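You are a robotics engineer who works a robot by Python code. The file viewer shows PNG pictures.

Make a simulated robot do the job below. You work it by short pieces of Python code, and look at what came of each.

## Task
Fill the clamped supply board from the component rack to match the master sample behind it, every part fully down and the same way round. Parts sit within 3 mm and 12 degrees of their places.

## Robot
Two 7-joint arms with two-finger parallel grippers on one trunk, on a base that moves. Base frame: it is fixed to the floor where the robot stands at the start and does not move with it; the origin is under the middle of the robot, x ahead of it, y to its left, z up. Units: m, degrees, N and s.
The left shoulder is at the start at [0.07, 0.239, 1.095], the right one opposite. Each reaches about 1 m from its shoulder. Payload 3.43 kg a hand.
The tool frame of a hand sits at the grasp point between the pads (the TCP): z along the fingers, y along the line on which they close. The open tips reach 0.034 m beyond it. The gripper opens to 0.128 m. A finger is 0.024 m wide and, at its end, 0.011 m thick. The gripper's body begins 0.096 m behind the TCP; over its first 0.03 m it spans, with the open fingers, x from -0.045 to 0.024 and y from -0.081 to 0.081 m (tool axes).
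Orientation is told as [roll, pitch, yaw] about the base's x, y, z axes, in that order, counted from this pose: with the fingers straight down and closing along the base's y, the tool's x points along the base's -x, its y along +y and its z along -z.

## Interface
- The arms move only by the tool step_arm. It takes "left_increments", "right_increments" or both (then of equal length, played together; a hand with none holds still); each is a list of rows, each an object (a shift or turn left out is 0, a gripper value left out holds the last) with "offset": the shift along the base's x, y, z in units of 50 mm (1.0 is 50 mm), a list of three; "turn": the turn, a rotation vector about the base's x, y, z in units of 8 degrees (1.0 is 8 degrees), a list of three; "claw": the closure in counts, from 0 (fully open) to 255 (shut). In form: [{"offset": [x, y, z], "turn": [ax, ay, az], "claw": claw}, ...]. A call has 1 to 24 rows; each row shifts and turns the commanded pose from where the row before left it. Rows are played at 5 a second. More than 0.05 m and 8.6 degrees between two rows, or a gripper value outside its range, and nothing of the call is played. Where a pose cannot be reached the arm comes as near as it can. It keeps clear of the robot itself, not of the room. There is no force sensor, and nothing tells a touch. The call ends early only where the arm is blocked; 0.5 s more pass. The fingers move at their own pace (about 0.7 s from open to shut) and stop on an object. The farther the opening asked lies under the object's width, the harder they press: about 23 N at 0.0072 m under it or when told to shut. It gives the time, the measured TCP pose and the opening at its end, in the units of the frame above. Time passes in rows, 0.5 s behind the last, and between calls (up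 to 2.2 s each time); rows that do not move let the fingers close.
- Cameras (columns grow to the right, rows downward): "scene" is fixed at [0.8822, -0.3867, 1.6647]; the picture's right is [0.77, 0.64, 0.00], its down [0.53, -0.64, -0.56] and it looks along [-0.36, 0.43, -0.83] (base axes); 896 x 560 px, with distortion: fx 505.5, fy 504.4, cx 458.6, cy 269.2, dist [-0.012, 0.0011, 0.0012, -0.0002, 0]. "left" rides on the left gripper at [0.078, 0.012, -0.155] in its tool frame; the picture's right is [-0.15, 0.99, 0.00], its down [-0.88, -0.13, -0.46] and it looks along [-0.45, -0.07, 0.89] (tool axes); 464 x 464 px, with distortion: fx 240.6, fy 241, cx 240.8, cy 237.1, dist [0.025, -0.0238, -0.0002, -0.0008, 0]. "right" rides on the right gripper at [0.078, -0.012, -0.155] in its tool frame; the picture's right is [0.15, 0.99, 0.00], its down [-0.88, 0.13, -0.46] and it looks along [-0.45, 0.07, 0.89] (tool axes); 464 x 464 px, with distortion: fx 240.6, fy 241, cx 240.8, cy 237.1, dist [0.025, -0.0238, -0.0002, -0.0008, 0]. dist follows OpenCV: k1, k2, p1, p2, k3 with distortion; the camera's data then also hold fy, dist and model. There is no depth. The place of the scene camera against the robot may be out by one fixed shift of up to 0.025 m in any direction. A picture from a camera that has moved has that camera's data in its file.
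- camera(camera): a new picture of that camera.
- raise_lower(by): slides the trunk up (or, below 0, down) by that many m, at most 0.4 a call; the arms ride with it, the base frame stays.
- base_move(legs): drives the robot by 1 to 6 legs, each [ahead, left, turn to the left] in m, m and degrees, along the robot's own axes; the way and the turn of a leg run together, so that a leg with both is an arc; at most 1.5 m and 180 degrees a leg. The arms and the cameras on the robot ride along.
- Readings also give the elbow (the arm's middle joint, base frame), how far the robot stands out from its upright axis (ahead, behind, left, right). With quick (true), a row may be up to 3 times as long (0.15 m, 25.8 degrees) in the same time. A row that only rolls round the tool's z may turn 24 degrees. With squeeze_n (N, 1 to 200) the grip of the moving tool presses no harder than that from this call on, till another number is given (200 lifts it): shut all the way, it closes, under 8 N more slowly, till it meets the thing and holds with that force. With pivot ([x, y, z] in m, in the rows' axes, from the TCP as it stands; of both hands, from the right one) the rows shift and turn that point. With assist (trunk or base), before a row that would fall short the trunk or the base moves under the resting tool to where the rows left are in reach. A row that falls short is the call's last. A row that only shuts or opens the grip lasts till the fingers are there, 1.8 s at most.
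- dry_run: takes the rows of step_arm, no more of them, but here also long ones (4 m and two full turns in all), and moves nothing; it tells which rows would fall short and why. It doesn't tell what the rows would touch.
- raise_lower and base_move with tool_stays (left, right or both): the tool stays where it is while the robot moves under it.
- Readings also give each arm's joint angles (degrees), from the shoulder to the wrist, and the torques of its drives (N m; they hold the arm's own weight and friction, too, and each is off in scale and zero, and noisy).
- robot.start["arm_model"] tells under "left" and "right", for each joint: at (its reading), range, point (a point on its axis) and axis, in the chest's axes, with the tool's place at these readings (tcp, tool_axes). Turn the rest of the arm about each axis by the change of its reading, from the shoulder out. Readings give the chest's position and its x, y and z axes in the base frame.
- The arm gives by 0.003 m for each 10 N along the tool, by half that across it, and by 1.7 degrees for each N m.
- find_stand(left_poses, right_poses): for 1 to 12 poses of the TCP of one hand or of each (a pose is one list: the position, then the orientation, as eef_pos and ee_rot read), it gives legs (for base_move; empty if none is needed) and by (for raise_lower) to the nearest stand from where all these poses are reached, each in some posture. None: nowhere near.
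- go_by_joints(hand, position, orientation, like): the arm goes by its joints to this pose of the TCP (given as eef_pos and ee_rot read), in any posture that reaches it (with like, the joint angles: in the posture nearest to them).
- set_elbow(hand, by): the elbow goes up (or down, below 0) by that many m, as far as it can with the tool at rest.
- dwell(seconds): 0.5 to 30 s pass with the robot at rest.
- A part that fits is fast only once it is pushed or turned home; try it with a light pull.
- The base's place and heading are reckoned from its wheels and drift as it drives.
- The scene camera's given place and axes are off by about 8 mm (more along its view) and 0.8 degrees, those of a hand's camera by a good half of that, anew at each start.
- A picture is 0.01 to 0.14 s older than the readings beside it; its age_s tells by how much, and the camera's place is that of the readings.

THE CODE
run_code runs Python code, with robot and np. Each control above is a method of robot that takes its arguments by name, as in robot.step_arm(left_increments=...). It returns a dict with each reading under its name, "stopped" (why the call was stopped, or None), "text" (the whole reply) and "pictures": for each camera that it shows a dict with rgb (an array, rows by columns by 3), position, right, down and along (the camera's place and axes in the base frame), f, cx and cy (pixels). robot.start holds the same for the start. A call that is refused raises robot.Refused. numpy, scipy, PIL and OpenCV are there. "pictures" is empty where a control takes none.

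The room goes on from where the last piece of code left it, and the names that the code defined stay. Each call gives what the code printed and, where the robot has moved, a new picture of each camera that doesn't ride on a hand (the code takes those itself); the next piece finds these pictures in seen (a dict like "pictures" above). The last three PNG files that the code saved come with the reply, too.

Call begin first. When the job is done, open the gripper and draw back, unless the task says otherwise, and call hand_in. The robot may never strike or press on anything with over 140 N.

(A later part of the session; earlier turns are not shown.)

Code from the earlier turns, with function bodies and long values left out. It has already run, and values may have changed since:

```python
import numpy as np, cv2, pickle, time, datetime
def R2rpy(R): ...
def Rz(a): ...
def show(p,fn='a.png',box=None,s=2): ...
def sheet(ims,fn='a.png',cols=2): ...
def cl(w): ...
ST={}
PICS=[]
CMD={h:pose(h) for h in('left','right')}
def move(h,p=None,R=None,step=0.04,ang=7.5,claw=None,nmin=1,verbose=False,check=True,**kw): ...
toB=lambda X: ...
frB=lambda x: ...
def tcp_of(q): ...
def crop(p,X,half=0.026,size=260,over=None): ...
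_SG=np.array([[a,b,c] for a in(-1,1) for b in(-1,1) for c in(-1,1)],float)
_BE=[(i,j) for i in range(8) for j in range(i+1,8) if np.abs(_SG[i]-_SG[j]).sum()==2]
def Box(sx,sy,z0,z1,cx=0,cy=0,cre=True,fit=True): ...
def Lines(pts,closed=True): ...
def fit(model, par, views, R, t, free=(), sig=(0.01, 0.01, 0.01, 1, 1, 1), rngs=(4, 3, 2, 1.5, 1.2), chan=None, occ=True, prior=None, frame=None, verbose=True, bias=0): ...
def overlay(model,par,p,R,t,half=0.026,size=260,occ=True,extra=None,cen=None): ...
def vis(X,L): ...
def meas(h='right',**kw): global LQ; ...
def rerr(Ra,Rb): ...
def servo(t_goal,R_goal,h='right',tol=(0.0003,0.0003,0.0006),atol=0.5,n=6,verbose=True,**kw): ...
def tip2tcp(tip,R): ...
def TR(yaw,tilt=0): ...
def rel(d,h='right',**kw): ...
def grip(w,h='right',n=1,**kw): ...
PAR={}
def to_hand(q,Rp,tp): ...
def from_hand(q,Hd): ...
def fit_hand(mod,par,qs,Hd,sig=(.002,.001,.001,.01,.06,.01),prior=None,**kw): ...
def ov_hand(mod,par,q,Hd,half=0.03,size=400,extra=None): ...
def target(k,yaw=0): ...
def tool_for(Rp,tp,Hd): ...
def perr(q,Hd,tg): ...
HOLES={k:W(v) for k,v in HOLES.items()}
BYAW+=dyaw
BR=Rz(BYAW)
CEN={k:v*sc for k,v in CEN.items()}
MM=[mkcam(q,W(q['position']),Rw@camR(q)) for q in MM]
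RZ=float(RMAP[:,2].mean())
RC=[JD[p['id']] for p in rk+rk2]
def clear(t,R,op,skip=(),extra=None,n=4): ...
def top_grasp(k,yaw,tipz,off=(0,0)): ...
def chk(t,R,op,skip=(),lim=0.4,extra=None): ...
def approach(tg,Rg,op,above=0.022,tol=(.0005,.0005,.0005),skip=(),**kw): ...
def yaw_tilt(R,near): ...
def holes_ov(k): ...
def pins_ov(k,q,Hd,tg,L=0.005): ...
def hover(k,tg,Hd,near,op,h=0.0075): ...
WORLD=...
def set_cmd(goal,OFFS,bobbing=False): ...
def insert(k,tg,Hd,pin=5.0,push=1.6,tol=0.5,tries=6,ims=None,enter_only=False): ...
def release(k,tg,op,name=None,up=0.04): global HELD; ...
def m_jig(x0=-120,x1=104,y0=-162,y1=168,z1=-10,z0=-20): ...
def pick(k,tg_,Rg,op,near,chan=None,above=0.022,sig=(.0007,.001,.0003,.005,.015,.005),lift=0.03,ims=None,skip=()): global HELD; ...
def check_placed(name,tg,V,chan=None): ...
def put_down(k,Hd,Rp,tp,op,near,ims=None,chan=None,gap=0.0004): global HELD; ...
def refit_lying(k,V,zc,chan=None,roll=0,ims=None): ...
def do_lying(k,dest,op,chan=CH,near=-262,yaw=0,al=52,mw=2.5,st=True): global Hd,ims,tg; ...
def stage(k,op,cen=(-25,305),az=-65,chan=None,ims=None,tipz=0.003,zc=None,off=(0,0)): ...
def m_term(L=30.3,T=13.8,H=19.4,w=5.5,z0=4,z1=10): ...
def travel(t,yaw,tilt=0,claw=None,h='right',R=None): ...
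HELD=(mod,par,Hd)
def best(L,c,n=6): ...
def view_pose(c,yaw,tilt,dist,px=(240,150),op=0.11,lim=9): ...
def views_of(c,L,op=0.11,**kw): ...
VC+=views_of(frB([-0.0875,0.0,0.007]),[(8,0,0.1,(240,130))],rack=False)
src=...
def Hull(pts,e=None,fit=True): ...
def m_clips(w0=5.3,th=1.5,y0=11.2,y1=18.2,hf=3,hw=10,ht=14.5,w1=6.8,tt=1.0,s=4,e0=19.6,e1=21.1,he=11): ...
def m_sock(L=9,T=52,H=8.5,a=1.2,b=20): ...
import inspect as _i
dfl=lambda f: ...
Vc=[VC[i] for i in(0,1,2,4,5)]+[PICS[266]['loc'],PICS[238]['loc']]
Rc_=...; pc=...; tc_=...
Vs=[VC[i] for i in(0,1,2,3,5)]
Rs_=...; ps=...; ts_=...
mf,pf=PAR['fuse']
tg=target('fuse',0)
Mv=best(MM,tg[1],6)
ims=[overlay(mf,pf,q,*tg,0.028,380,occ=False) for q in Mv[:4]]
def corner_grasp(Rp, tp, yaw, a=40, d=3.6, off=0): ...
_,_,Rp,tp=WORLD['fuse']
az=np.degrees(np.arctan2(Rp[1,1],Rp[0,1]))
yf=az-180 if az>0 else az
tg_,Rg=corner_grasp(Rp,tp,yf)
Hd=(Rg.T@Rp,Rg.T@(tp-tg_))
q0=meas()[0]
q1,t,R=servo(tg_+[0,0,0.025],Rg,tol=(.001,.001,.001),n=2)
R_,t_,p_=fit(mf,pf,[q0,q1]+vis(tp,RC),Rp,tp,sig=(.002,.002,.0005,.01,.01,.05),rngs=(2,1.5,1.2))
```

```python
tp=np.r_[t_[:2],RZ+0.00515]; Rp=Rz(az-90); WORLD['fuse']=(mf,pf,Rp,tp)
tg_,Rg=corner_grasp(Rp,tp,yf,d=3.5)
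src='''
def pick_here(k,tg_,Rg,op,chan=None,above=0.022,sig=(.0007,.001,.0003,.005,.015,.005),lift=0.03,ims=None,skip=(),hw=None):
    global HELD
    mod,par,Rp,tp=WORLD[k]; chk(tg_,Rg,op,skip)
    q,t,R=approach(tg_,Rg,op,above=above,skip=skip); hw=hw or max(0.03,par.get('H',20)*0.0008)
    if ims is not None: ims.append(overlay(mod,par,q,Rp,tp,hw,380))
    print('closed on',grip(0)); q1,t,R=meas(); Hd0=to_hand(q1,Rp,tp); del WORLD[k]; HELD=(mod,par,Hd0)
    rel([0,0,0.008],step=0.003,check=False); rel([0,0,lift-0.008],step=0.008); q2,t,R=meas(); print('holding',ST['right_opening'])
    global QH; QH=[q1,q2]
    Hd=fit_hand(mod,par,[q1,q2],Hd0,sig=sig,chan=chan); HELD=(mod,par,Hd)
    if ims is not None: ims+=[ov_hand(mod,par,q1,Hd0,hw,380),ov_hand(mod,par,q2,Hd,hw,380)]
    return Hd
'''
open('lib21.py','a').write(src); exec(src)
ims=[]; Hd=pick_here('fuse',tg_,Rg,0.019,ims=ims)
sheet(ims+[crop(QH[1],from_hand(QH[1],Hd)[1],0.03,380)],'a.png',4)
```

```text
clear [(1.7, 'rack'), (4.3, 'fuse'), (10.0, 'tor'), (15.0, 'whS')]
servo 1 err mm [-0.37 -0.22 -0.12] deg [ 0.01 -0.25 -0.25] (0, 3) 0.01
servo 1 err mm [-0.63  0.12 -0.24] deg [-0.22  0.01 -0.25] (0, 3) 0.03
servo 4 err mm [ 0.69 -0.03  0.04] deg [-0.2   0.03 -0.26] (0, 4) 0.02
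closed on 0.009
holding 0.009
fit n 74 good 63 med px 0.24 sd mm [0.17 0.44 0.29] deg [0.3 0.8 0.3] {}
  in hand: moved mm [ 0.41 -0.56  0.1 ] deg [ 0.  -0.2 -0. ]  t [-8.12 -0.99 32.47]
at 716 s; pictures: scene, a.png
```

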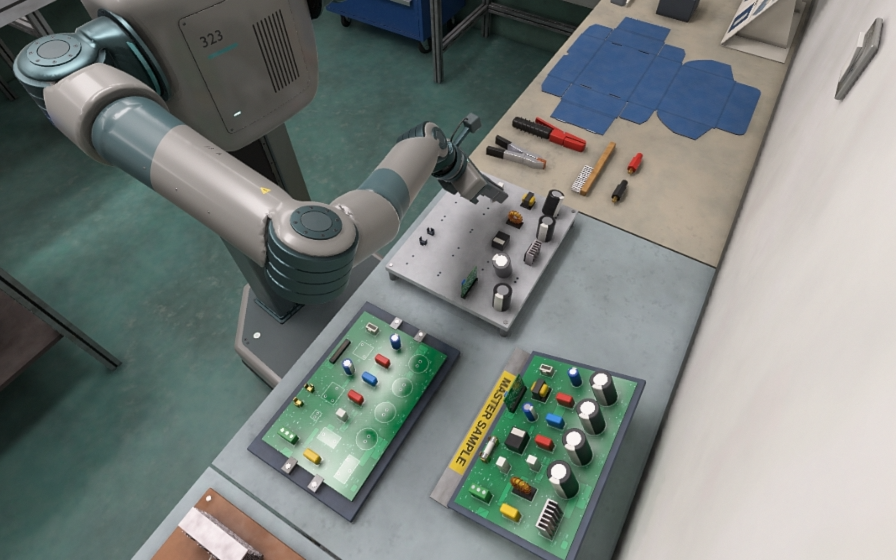

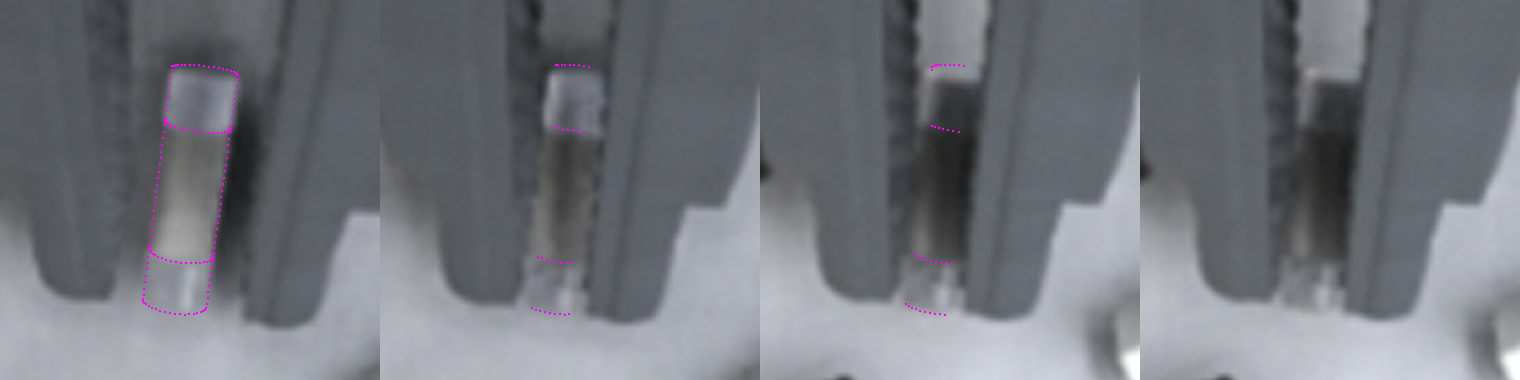

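```python
tg=target('fuse',0)
q=hover('fuse',tg,Hd,-82,0.0103)
print(ST['right_opening'],perr(q,Hd,tg))
Hd2=fit_hand(mf,pf,[q],Hd,sig=(.001,.0007,.0003,.005,.015,.005))
cc=tg[1]
sh=m_clips(**PAR['clips'][1]); 
sheet([show(q,None,s=1.3),ov_hand(mf,pf,q,Hd,0.03,600),crop(q,from_hand(q,Hd)[1],0.03,600)],'a.png',3)
```

```text
yaw,tilt -81.8 40.3
clear [(1.2, 'clips'), (5.8, 'board'), (14.9, 'jig'), (25.9, 'table')]
[96.6, 74.7, -117.5, 115.7, -55.9, 53.6, -77.3]
servo 1 err mm [-0.01  0.61 -0.23] deg [ 0.03  0.04 -0.27] (112, 0) 0.1
0.009 (array([-0.1253, -0.6355, 18.2197]), array([-0.0395, -0.0389,  0.2731]))
fit n 37 good 37 med px 0.33 sd mm [0.21 0.49 0.29] deg [0.3 0.8 0.3] {}
  in hand: moved mm [-0.19 -0.15  0.03] deg [ 0.  -0.1 -0. ]  t [-8.3  -1.15 32.5 ]
at 724 s; pictures: scene, a.png
```

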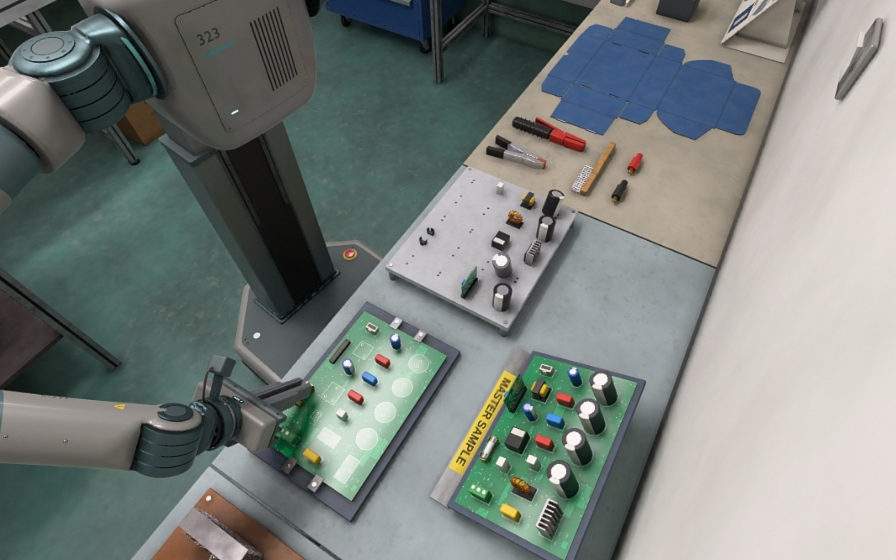

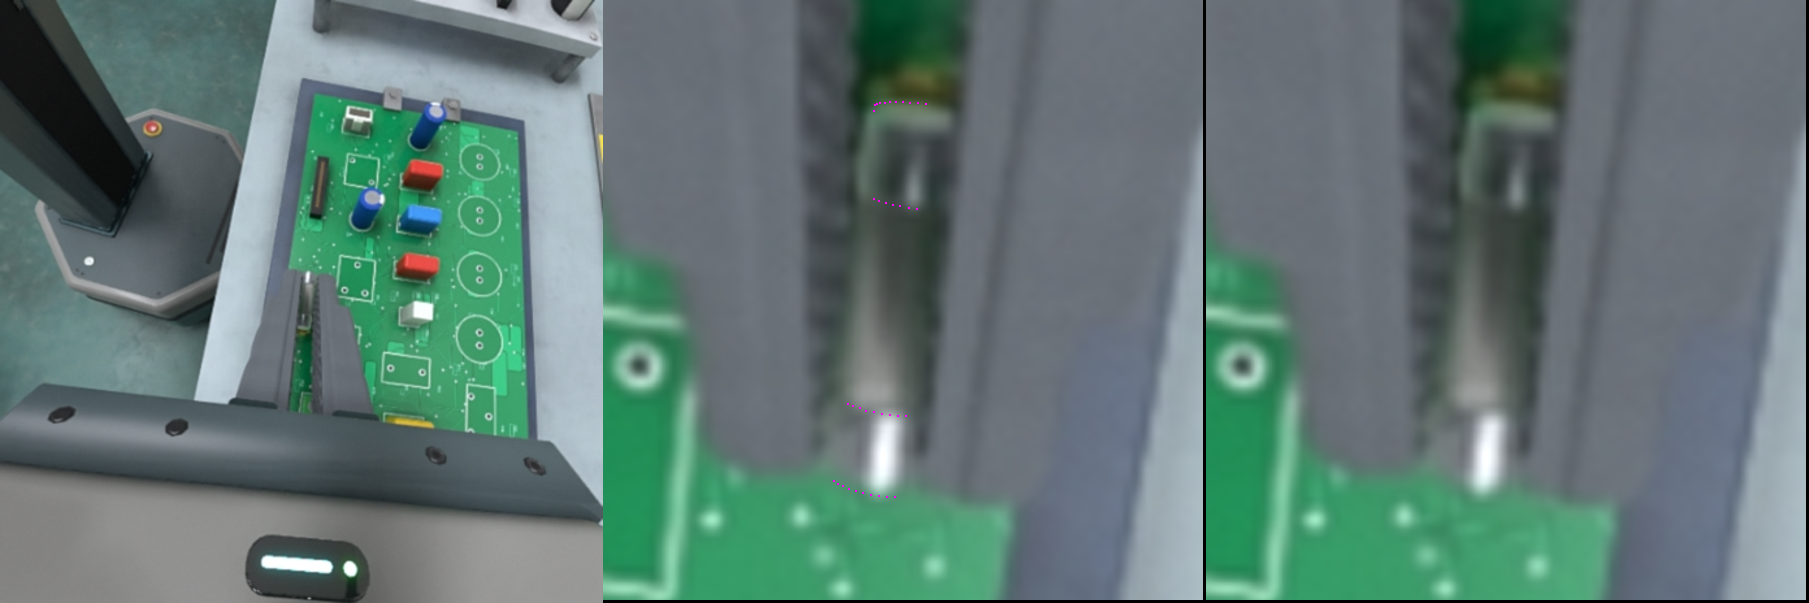

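```python
Hd=(Hd[0],np.array([-0.0082,-0.0008,0.03248])); HELD=(mf,pf,Hd)
ims=[]; ok=insert('fuse',tg,Hd,pin=7.5,ims=ims,tol=0.4,enter_only=True); print(ok)
src='''
def nudge(tg,Hd,dz,ims=None,refit=None,hw=0.03,dxy=(0,0)):
    rel(BR@np.array([dxy[0],dxy[1],dz])*1e-3,check=False,step=0.002); q,t,R=meas(rack=False); e,ea=perr(q,Hd,tg)
    print('dz',dz,'err',e.round(2),'deg',ea.round(1),'t-cmd',(BR.T@(t-CMD['right'][0])*1e3).round(1),'open',ST['right_opening'],'tq',ST['right_joint torques'])
    if ims is not None: ims.append(ov_hand(*HELD[:2],q,Hd,size=380,half=hw))
    return q,e
'''
open('lib21.py','a').write(src); exec(src)
if ok:
    q,e=nudge(tg,Hd,0,ims)
    for i in range(2): q,e=nudge(tg,Hd,-2,ims)
sheet(ims,'a.png',5)
```

```text
above err [ 0.04  0.3  10.09] deg [-0.1 -0.   0.3] lag [0.  0.3 0.6] 120 tq [14.6, 4.4, 6.93, 2.44]
enter err [-0.6  -0.06  5.69] deg [0.  0.1 0.3] lag [-0.5 -0.1  0.4] 128 tq [14.33, 4.12, 7.23, 1.07]
True
dz 0 err [-0.6  -0.12  5.6 ] deg [0.  0.1 0.3] t-cmd [-0.5 -0.5 -0.3] open 0.009 tq [15.2, 4.15, 7.51, 0.58, 0.37, -0.38, -0.37]
dz -2 err [-0.62 -0.11  5.62] deg [-0.   0.2  0.3] t-cmd [-0.5 -0.4  1.8] open 0.009 tq [13.87, 4.41, 6.61, 1.39, 0.23, -0.44, -0.36]
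dz -2 err [-0.53 -0.01  4.48] deg [0.1 0.2 0.3] t-cmd [-0.4 -0.4  2.6] open 0.009 tq [13.15, 3.55, 6.97, 0.58, 0.16, -0.65, -0.36]
at 730 s; pictures: scene, a.png
```

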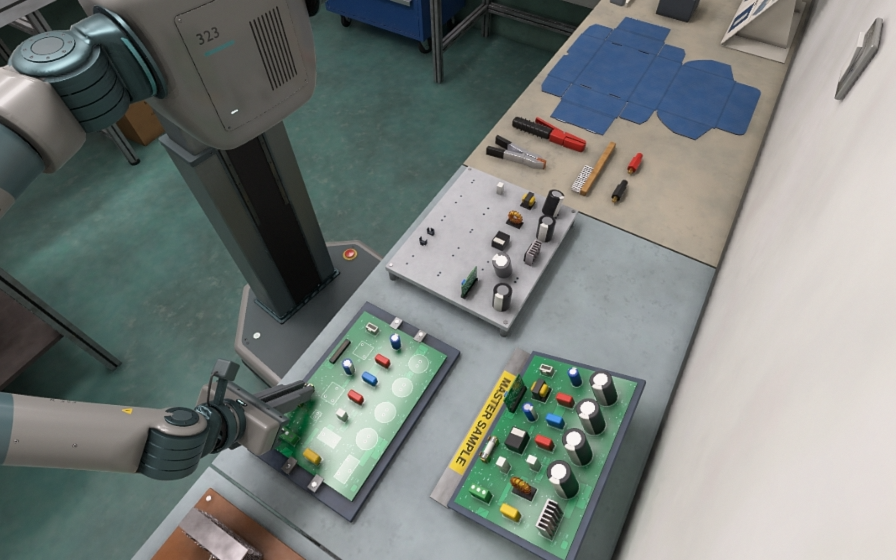

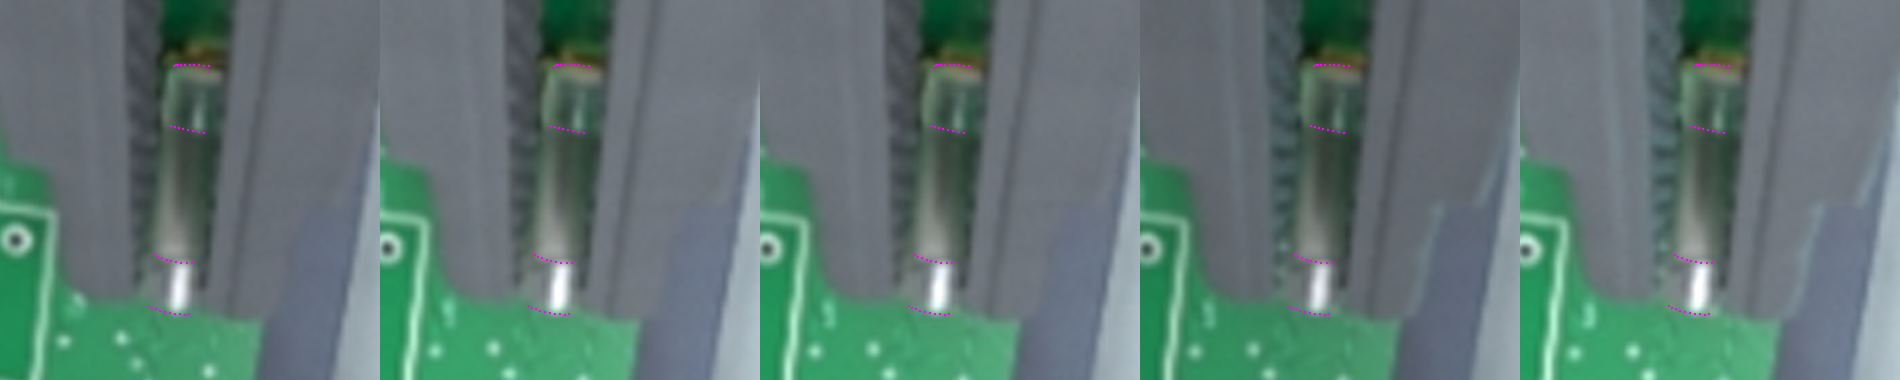

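```python
ims=[]
for i in range(3):
    q,e=nudge(tg,Hd,-1.8,ims,dxy=(0.25 if i==0 else 0,0))
    lag=(tcp_of(q)[0]-CMD['right'][0])[2]*1e3
    if e[2]<0.3 or lag>6: break
sheet(ims+[show(q,None,s=0.82)],'a.png',5)
```

```text
dz -1.8 err [-0.53  0.06  3.62] deg [0.3 0.1 0.4] t-cmd [-0.7 -0.4  3.5] open 0.009 tq [12.17, 4.25, 5.48, -0.87, -0.48, -0.82, -0.36]
dz -1.8 err [-0.6  0.1  1.3] deg [0.2 0.1 0.3] t-cmd [-0.8 -0.3  3. ] open 0.009 tq [12.6, 3.83, 5.17, 1.02, -0.32, -0.61, -0.25]
dz -1.8 err [-0.6   0.15  0.29] deg [0.2 0.  0.3] t-cmd [-0.8 -0.3  3.8] open 0.009 tq [11.68, 3.76, 4.52, 0.25, -0.42, -0.44, -0.37]
at 732 s; pictures: scene, a.png
```

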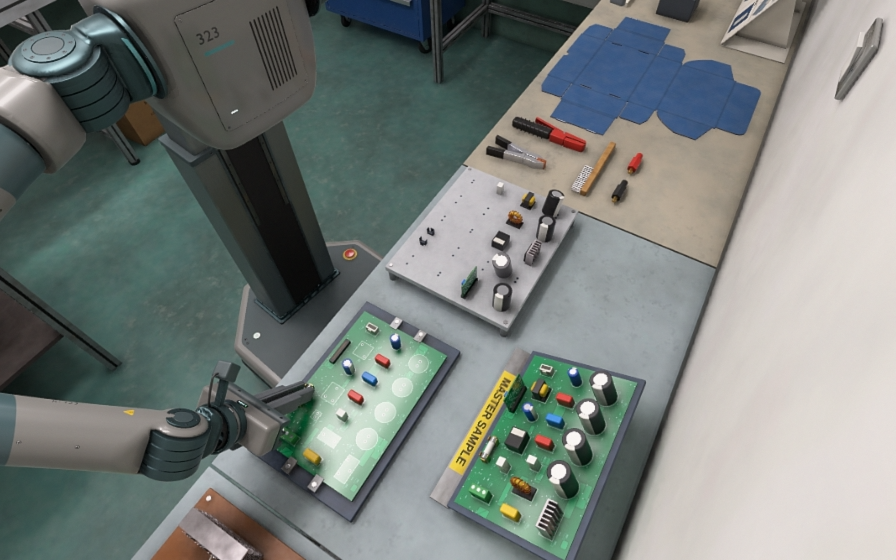

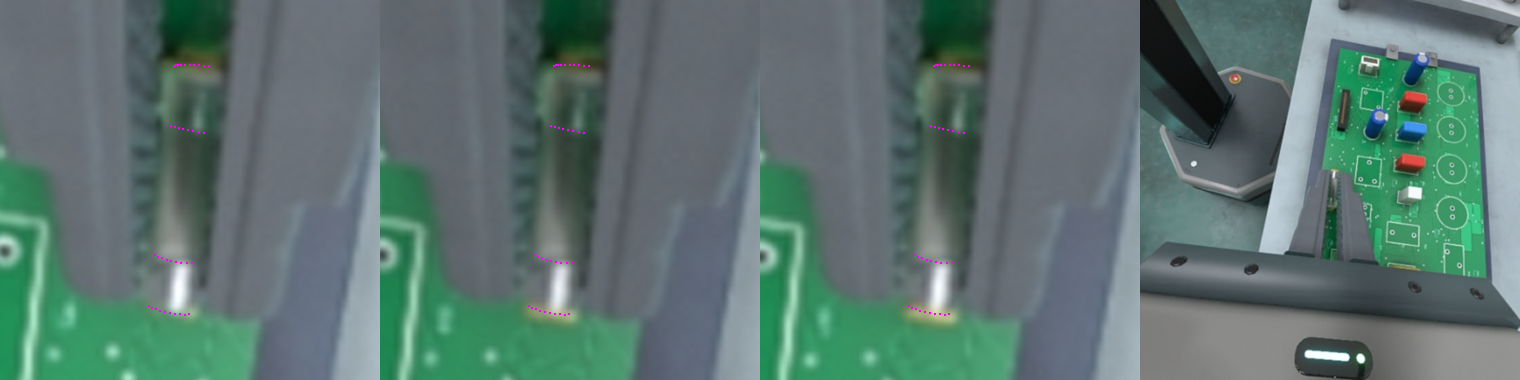

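```python
ims=[]
for i in range(2):
    q,e=nudge(tg,Hd,-1.5,ims)
    lag=(tcp_of(q)[0]-CMD['right'][0])[2]*1e3
    if e[2]<-1.2 or lag>6.5: break
sheet(ims,'a.png',5)
```

```text
dz -1.5 err [-0.53  0.11  0.14] deg [0.4 0.2 0.4] t-cmd [-0.6 -0.4  5.1] open 0.009 tq [11.01, 3.99, 4.27, -1.48, -1.09, -0.92, -0.28]
dz -1.5 err [-0.52  0.11  0.05] deg [0.5 0.2 0.4] t-cmd [-0.6 -0.5  6.5] open 0.009 tq [10.12, 3.9, 3.95, -1.96, -1.42, -1.15, -0.31]
at 732 s; pictures: scene, a.png
```

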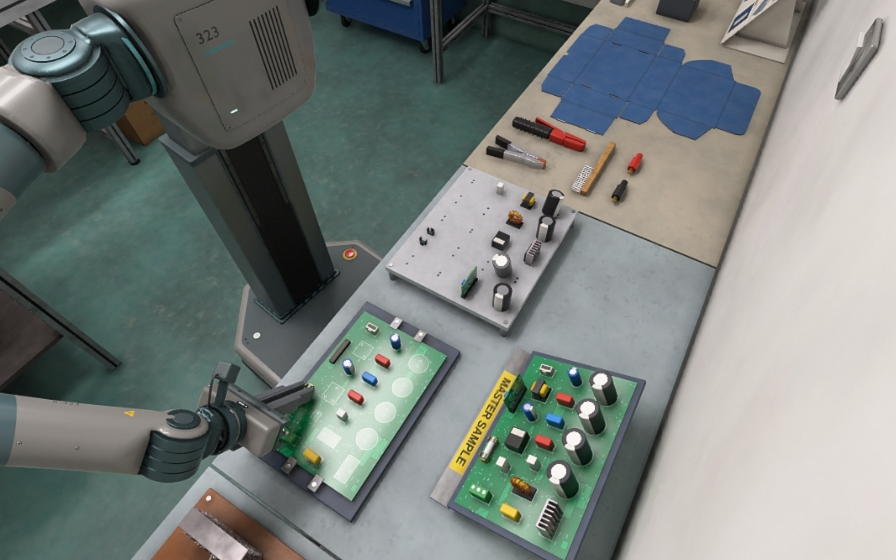

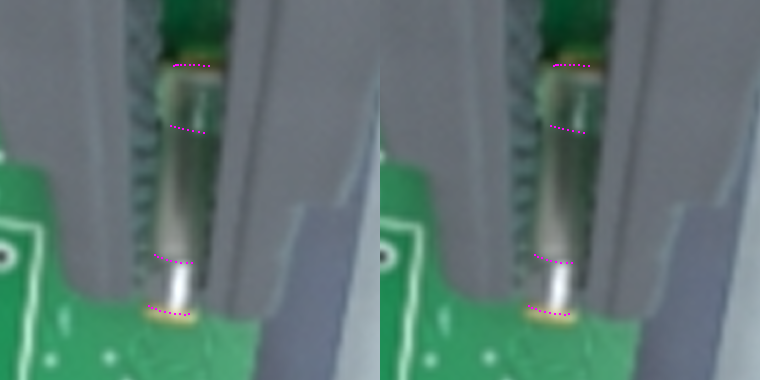

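```python
rel([0,0,0.0055],check=False,step=0.003)
release('fuse',tg,0.019,up=0.05)
c=tg[1]
VF=views_of(c,[(-82,-35,0.1,(240,130)),(-172,-35,0.13,(240,130))],rack=False)
move('right',[CMD['right'][0][0],CMD['right'][0][1],0.93]); move('right',[0.48,-0.28,0.945],TR(-172,-15))
R_,t_,_=fit(mf,pf,VF,*tg,sig=(.002,.002,.003,.1,1e-3,.05),rngs=(2.5,2,1.5,1.2),frame=BR,occ=False); print(toB(t_)*1e3,BR.T@rerr(R_,tg[0]))
sheet([overlay(mf,pf,q,*tg,0.028,480,occ=False) for q in VF]+[crop(q,c,0.028,480) for q in VF],'a.png',4)
```

```text
-82 -35 dist 0.17 cam [  0. 107. 134.] (116, 0) 0.1
-172 -35 dist 0.13 cam [ 81.   0. 102.] (81, 0) 0.18
fit n 341 good 294 med px 0.26 sd mm [0.04 0.05 0.07] deg [0.4 0.1 0.2] {}
[-87.1073 -46.3985   9.827 ] [ 0.5707 -0.0001 -0.0782]
at 751 s; pictures: scene, a.png
```

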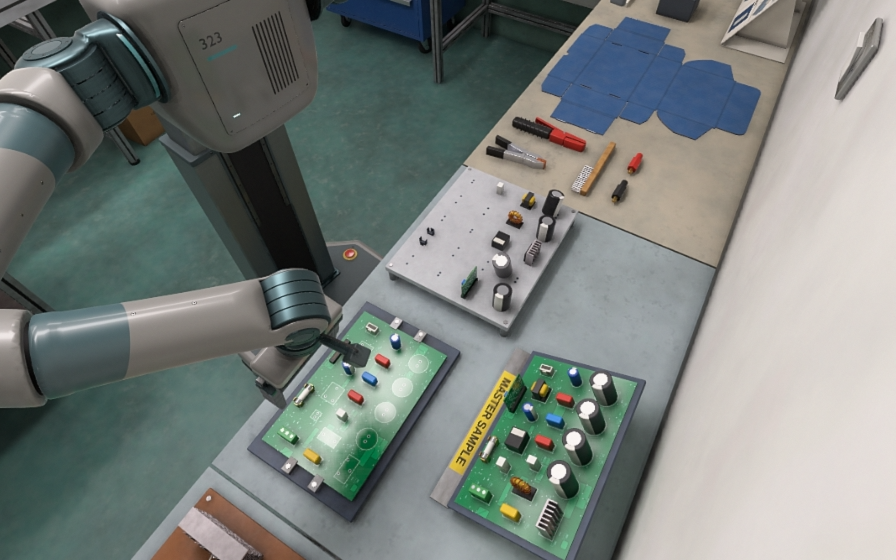

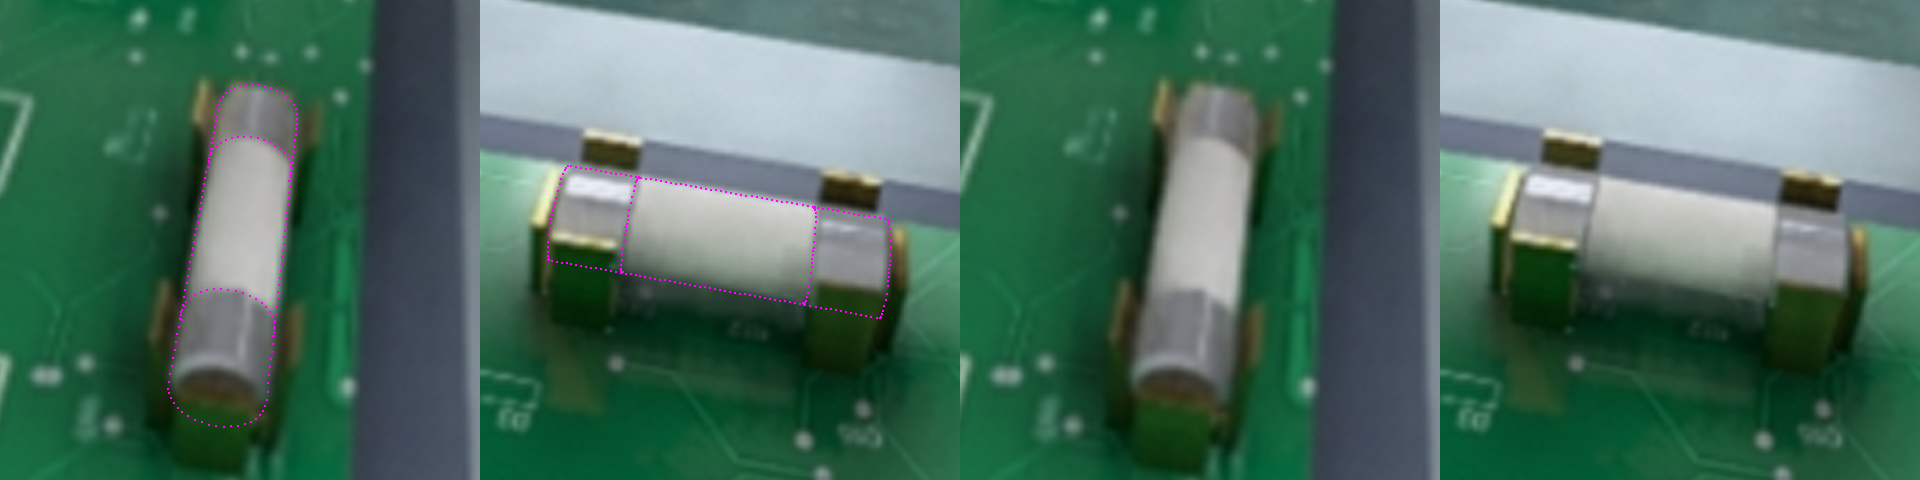

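```python
print(WORLD['whS'][2].round(2)); print(R2rpy.__name__)
mod,par,Rp,tp=WORLD['whS']; WORLD['whS']=(mod,PAR['wh'][1],Rp,np.r_[tp[:2],RZ])
print(BR.T@Rp)
ims=[]; Hd=pick('whS',*top_grasp('whS',-82,RZ+0.010),0.021,-82,ims=ims)
sheet(ims,'a.png',4)
for yw in (90,-90): print(yw,yaw_tilt(tool_for(*target('wh2',yw),Hd)[1],-82))
```

```text
[[-0.14 -0.99 -0.04]
 [ 0.99 -0.14 -0.03]
 [ 0.02 -0.04  1.  ]]
R2rpy
[[-0.0021 -0.9992 -0.0409]
 [ 0.9997 -0.0012 -0.0229]
 [ 0.0229 -0.0409  0.9989]]
clear [(4.0, 'whS'), (10.0, 'rack')]
[83.0, -23.0, -93.2, 74.1, -96.3, 87.6, -1.0]
servo 1 err mm [ 0.56 -0.46 -0.64] deg [ 0.03 -0.2  -0.03] (0, 4) 0.02
servo 1 err mm [-0.08 -0.3   0.04] deg [ 0.03 -0.11 -0.  ] (0, 4) 0.02
servo 1 err mm [ 0.01 -0.09  0.08] deg [ 0.02 -0.09 -0.01] (0, 4) 0.01
closed on 0.011
holding 0.011
fit n 44 good 39 med px 0.26 sd mm [0.31 1.   0.29] deg [0.3 0.6 0.3] {}
  in hand: moved mm [0.28 0.04 0.08] deg [ 0.   0.8 -0. ]  t [ 1.14  1.02 43.03]
90 (np.float64(-82.12283012626173), np.float64(-2.2231385889563673))
-90 (np.float64(97.8771698737383), np.float64(-2.2231385889563673))
at 762 s; pictures: scene, a.png
```

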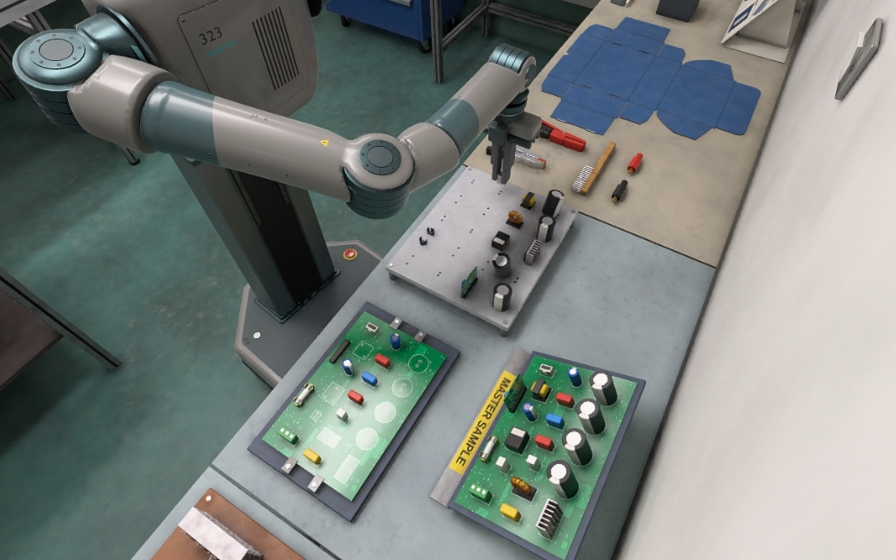

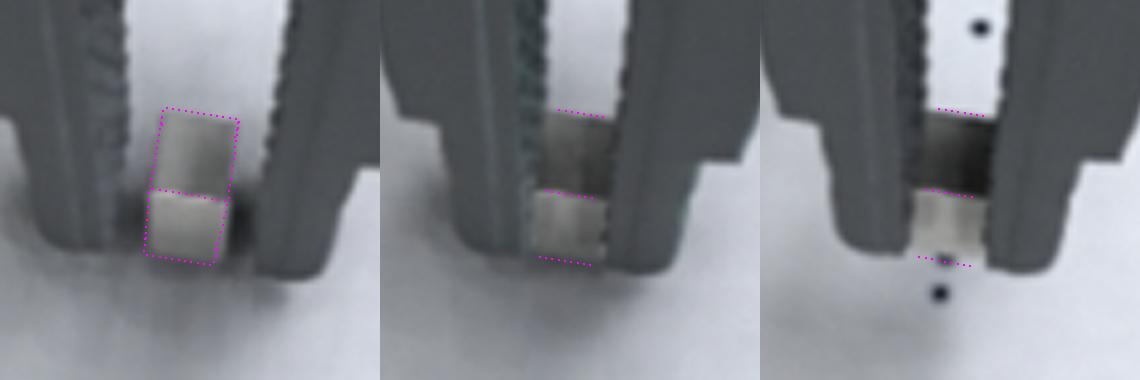

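```python
mod,par=HELD[:2]
src='''
def square(R):
    A=np.round(R); return A
def lastq(n):
    ks=sorted(PICS) if isinstance(PICS,dict) else range(len(PICS))
    return [PICS[k]['loc'] for k in ks if 'loc' in PICS[k]][-n:]
'''
open('lib21.py','a').write(src); exec(src)
qs=lastq(2); H0=(square(Hd[0]),np.array([0.0006,-0.0006,0.0440])); print(Hd[0].round(3))
Hd=fit_hand(mod,par,qs,H0,sig=(.001,.0001,.0004,.002,.02,.002)); HELD=(mod,par,Hd)
tg=target('wh2',90); q=hover('wh2',tg,Hd,-82,0.0116)
Hd=fit_hand(mod,par,qs+[q],H0,sig=(.001,.0001,.0004,.002,.02,.002)); HELD=(mod,par,Hd)
sheet([ov_hand(mod,par,x,Hd,0.028,480) for x in qs+[q]]+[ov_hand(mod,par,q,Hd,0.028,480,extra=holes_ov('wh2')+pins_ov('wh2',q,Hd,tg))],'a.png',4)
```

```text
[[ 0.999 -0.001 -0.039]
 [-0.003 -0.999 -0.044]
 [-0.039  0.044 -0.998]]
fit n 42 good 42 med px 0.26 sd mm [0.24 0.1  0.39] deg [0.1 0.5 0.1] {}
  in hand: moved mm [-1.1  -0.    0.05] deg [-0.  -0.1  0. ]  t [-0.5  -0.6  44.05]
yaw,tilt -82.0 0.1
clear [(10.0, 'board'), (11.1, 'clips'), (16.3, 'fuse'), (19.1, 'jig')]
[73.9, 59.5, -80.0, 124.4, -98.7, 91.2, -34.4]
servo 1 err mm [-0.54  0.46 -0.33] deg [-0.06 -0.23 -0.39] (140, 0) 0.11
fit n 63 good 63 med px 0.27 sd mm [0.21 0.1  0.39] deg [0.1 0.4 0.1] {}
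  in hand: moved mm [-1.04 -0.    0.11] deg [-0.   0.1  0. ]  t [-0.44 -0.6  44.11]
at 769 s; pictures: scene, a.png
```

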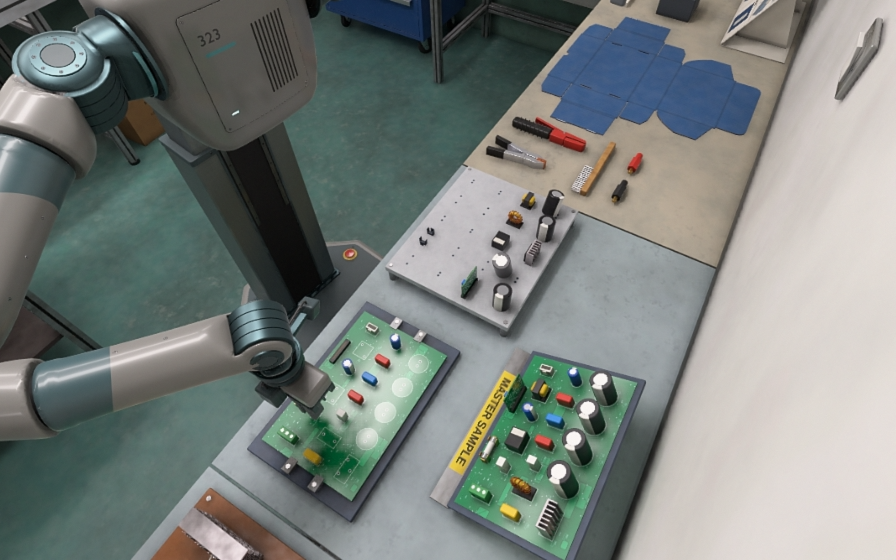

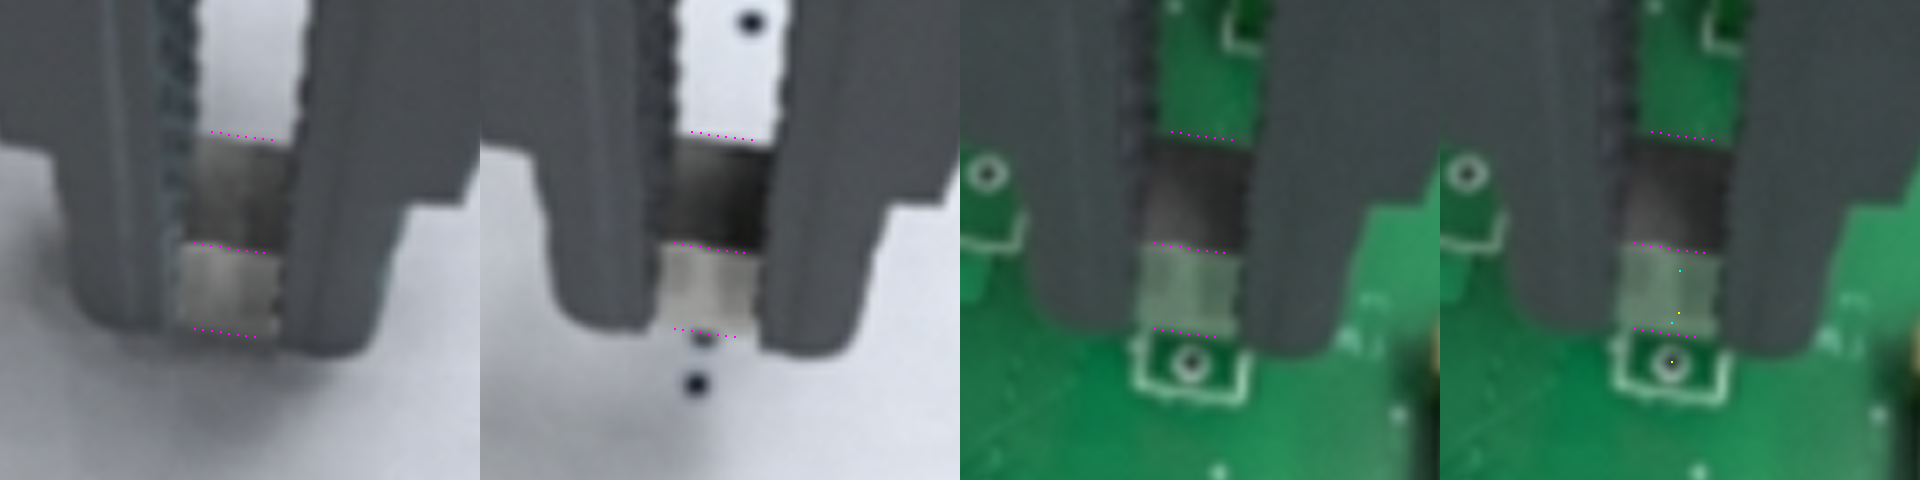

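```python
ims=[]; ok=insert('wh2',tg,Hd,ims=ims)
if ok: release('wh2',tg,0.021); q=meas()[0]; ims.append(overlay(mod,par,q,*tg,0.03,380))
sheet(ims,'a.png',5)
```

```text
above err [-0.39 -0.25  7.33] deg [0.3 0.3 0.4] lag [-0.1 -0.4  0.4] 136 tq [16.59, 8.19, 7.45, 3.76]
enter err [-0.03  0.    3.08] deg [0.3 0.3 0.4] lag [ 0.2 -0.2  0.3] 135 tq [16.9, 8.37, 7.0, 4.2]
down err [-0.1  -0.5   0.31] deg [0.3 0.3 0.4] lag [ 0.2 -0.7  0. ] 138 tq [16.81, 8.35, 7.44, 3.64]
push err [-0.08 -0.73 -0.43] deg [0.3 0.3 0.4] lag [ 0.3 -0.9  1.2] 134 tq [17.13, 9.29, 7.55, 3.34]
at 777 s; pictures: scene, a.png
```

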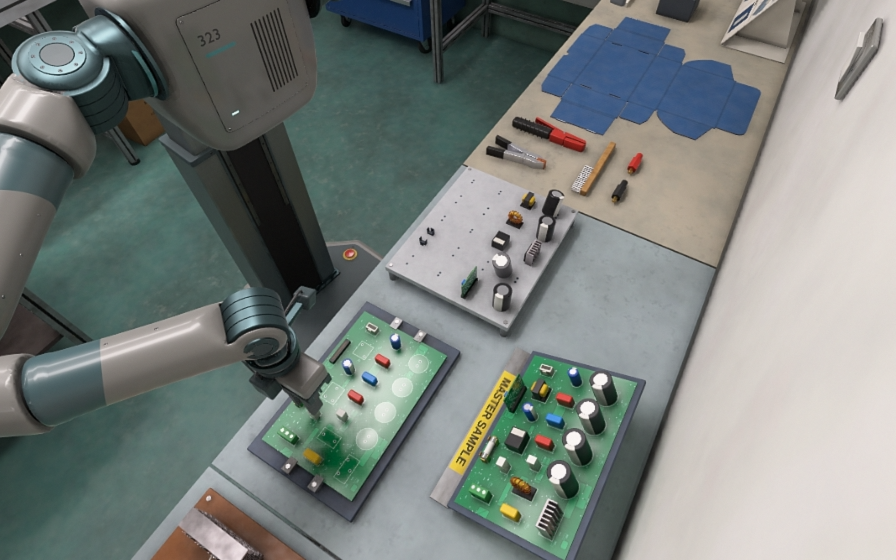

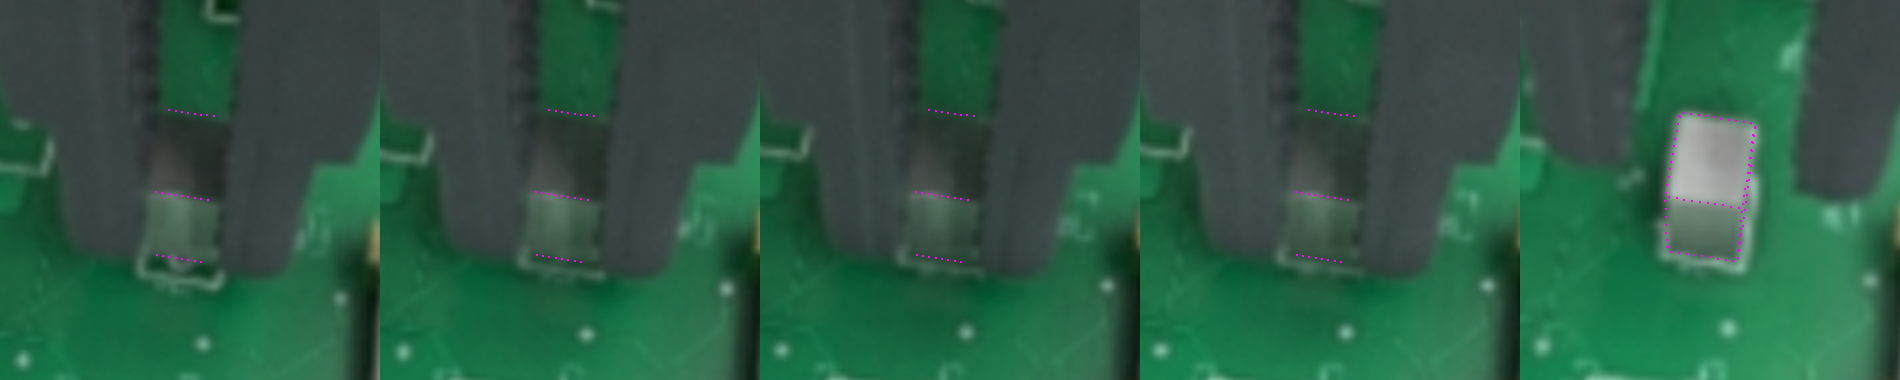

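```python
src='''
def upright_refit(k,views,chan=None,free=(),sig=(.002,.002,.0002,.001,.001,.05)):
    mod,par,R,t=WORLD[k]; y=np.degrees(np.arctan2(R[1,0],R[0,0])); R=Rz(y); t=np.r_[t[:2],RZ]
    R_,t_,p_=fit(mod,par,views,R,t,sig=sig,rngs=(2.5,2,1.5,1.2),chan=chan,free=free); y=np.degrees(np.arctan2(R_[1,0],R_[0,0]))
    WORLD[k]=(mod,p_,Rz(y),np.r_[t_[:2],RZ]); print(k,(toB(t_)*1e3).round(2),'yaw',round(y-BYAW,2))
def snap_hand(Hd0):
    return (np.round(Hd0[0]),np.array([Hd0[1][0],-0.0006,Hd0[1][2]]))
'''
open('lib21.py','a').write(src); exec(src)
print(BYAW)
for k in('relay','trafo','tor','sink'):
    upright_refit(k,vis(WORLD[k][3],RC))
k='relay'; tg_,Rg=top_grasp(k,8,RZ+0.006); print(clear(tg_,Rg,0.039))
Hx=(Rg.T@WORLD[k][2],Rg.T@(WORLD[k][3]-tg_)); tt,Rt=tool_for(*target('relay',0),Hx); print(yaw_tilt(Rt,-172),clear(tt,Rt,0.039))
sheet([overlay(*WORLD[k][:2],vis(WORLD[k][3],RC)[i],*WORLD[k][2:],0.034,380) for k in('relay','trafo','tor','sink') for i in (0,2)]+[overlay(*WORLD[k][:2],best(MM,target(k)[1],2)[i],*target(k),0.034,380) for k in('relay','trafo','tor','sink') for i in (0,1)],'a.png',4)
```

```text
8.02705532629868
fit n 2216 good 2031 med px 0.18 sd mm [0.03 0.03 0.06] deg [0.1 0.1 0.1] {}
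relay [ 58.12 414.64  25.96] yaw -179.92
fit n 1632 good 1570 med px 0.33 sd mm [0.03 0.05 0.08] deg [0.1 0.1 0.1] {}
trafo [ 57.98 544.05  25.98] yaw -0.44
fit n 1666 good 1596 med px 0.28 sd mm [0.03 0.03 0.08] deg [0.1 0.1 0.1] {}
tor [ 57.91 479.03  26.13] yaw 0.42
fit n 1920 good 1491 med px 0.25 sd mm [0.05 0.04 0.09] deg [0.1 0.1 0.1] {}
sink [129.1  414.05  25.96] yaw 0.09
[(4.5, 'relay'), (6.0, 'rack'), (22.5, 'capC'), (24.0, 'tor')]
(np.float64(-172.07692969622266), np.float64(0.0)) [(6.0, 'board'), (8.6, 'wh2'), (10.7, 'el2'), (14.8, 'clips')]
at 777 s; pictures: a.png
```

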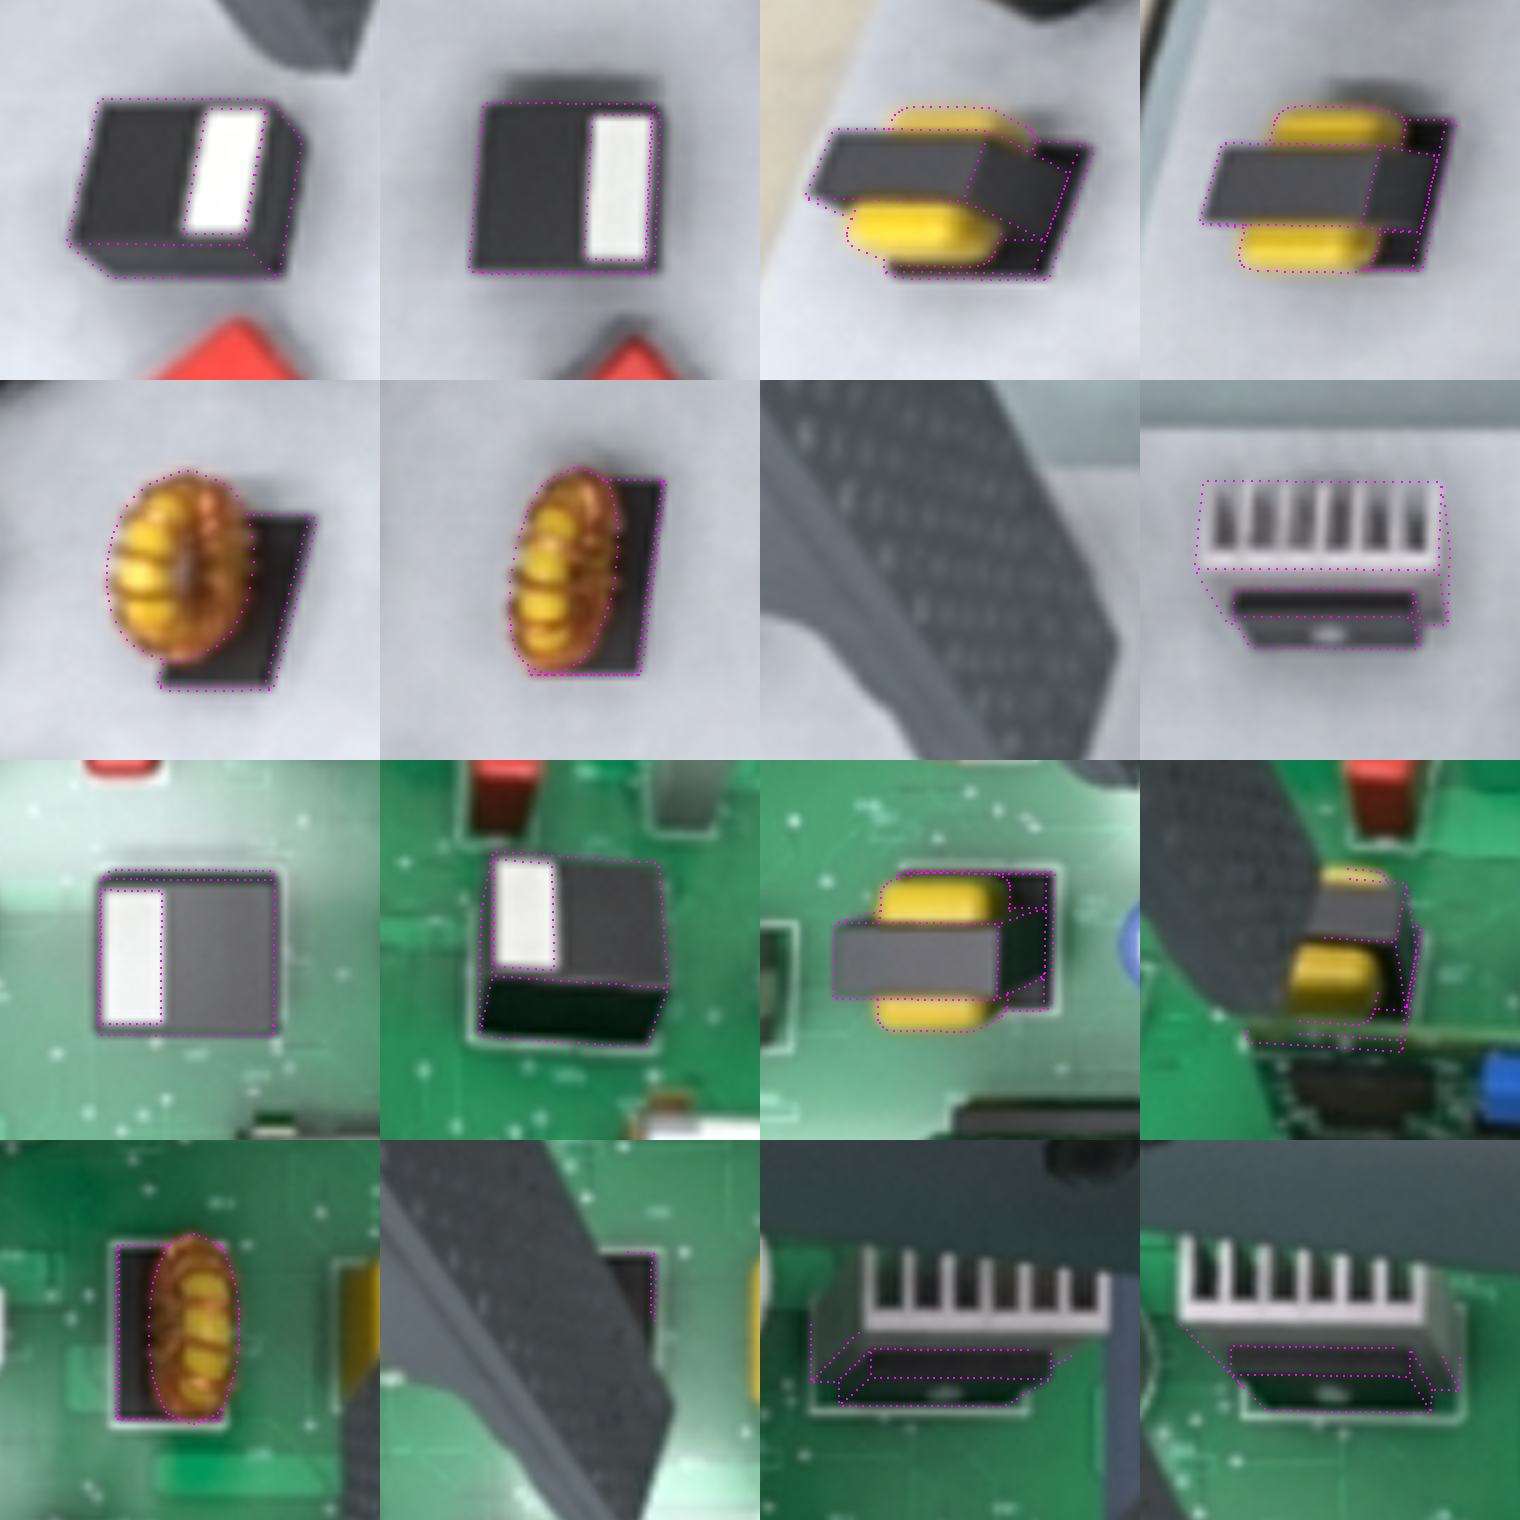

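```python
for k in('relay','trafo','tor','sink'):
    tg=target(k); R_,t_,_=fit(*WORLD[k][:2],vis(tg[1],MM),*tg,sig=(.002,.002,.0001,.001,.001,.05),rngs=(2,1.5,1.2),verbose=False); print(k,'master offset',(BR.T@(t_-tg[1])*1e3).round(2),rerr(R_,tg[0]).round(1), 'holes',((HOLES[k]-tg[1])@BR*1e3).round(1)[:,:2].tolist())
k='relay'; ims=[]; Hd=pick(k,*top_grasp(k,8,RZ+0.006),0.039,8,ims=ims,above=0.022); mod,par=HELD[:2]
qs=lastq(2); print(Hd[0].round(3))
tg=target(k,0); q=hover(k,tg,Hd,-172,0.030)
H0=snap_hand(Hd); Hd=fit_hand(mod,par,qs+[q],H0,sig=(.001,.0005,.0003,.002,.015,.002)); HELD=(mod,par,Hd)
sheet(ims+[ov_hand(mod,par,q,Hd,0.03,380,extra=holes_ov(k)+pins_ov(k,q,Hd,tg))],'a.png',4)
```

```text
relay master offset [-0.22 -0.48  0.06] [ 0.   0.  -0.4] holes [[-0.0, 11.1], [8.0, -10.9], [-8.0, -10.9]]
trafo master offset [0.43 0.15 0.04] [-0.   0.   0.2] holes [[8.9, -9.0], [-8.9, 9.0]]
tor master offset [-0.02  0.01  0.01] [-0.   0.  -0.1] holes [[12.0, 0.0], [-12.0, -0.0]]
sink master offset [ 0.01  0.03 -0.03] [ 0.  -0.   0.5] holes [[-7.9, 12.5], [-7.8, -12.5], [6.0, -0.0]]
clear [(4.5, 'relay'), (6.0, 'rack'), (22.5, 'capC'), (24.0, 'tor')]
[81.1, -6.7, -88.2, 82.4, -99.2, 91.7, -99.9]
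servo 2 err mm [-0.08  0.27 -0.2 ] deg [-0.11  0.02  0.18] (0, 16) 0.04
servo 0 err mm [ 0.35 -0.2  -0.8 ] deg [-0.11  0.01  0.2 ] (0, 15) 0.07
servo 4 err mm [ 0.56 -0.17 -0.24] deg [-0.09  0.01  0.19] (0, 15) 0.05
closed on 0.0312
holding 0.0312
fit n 312 good 293 med px 0.14 sd mm [0.12 0.09 0.25] deg [0.3 0.3 0.2] {}
  in hand: moved mm [-0.28  0.93  0.49] deg [-0.   1.7  0.1]  t [ 0.09  0.59 40.77]
[[ 1.    -0.004 -0.03 ]
 [-0.004 -1.     0.001]
 [-0.03  -0.001 -1.   ]]
yaw,tilt -172.2 -1.7
clear [(6.4, 'board'), (13.9, 'wh2'), (14.3, 'el2'), (15.3, 'clips')]
[67.1, 52.8, -71.7, 124.6, -100.1, 98.3, 60.5]
servo 1 err mm [0.1  0.36 0.08] deg [-0.06 -0.06  0.24] (158, 0) 0.12
fit n 465 good 435 med px 0.12 sd mm [0.12 0.05 0.24] deg [0.1 0.2 0.1] {}
  in hand: moved mm [-0.14  1.16  0.41] deg [ 0.   1.9 -0. ]  t [-0.05  0.56 41.18]
at 799 s; pictures: scene, a.png
```

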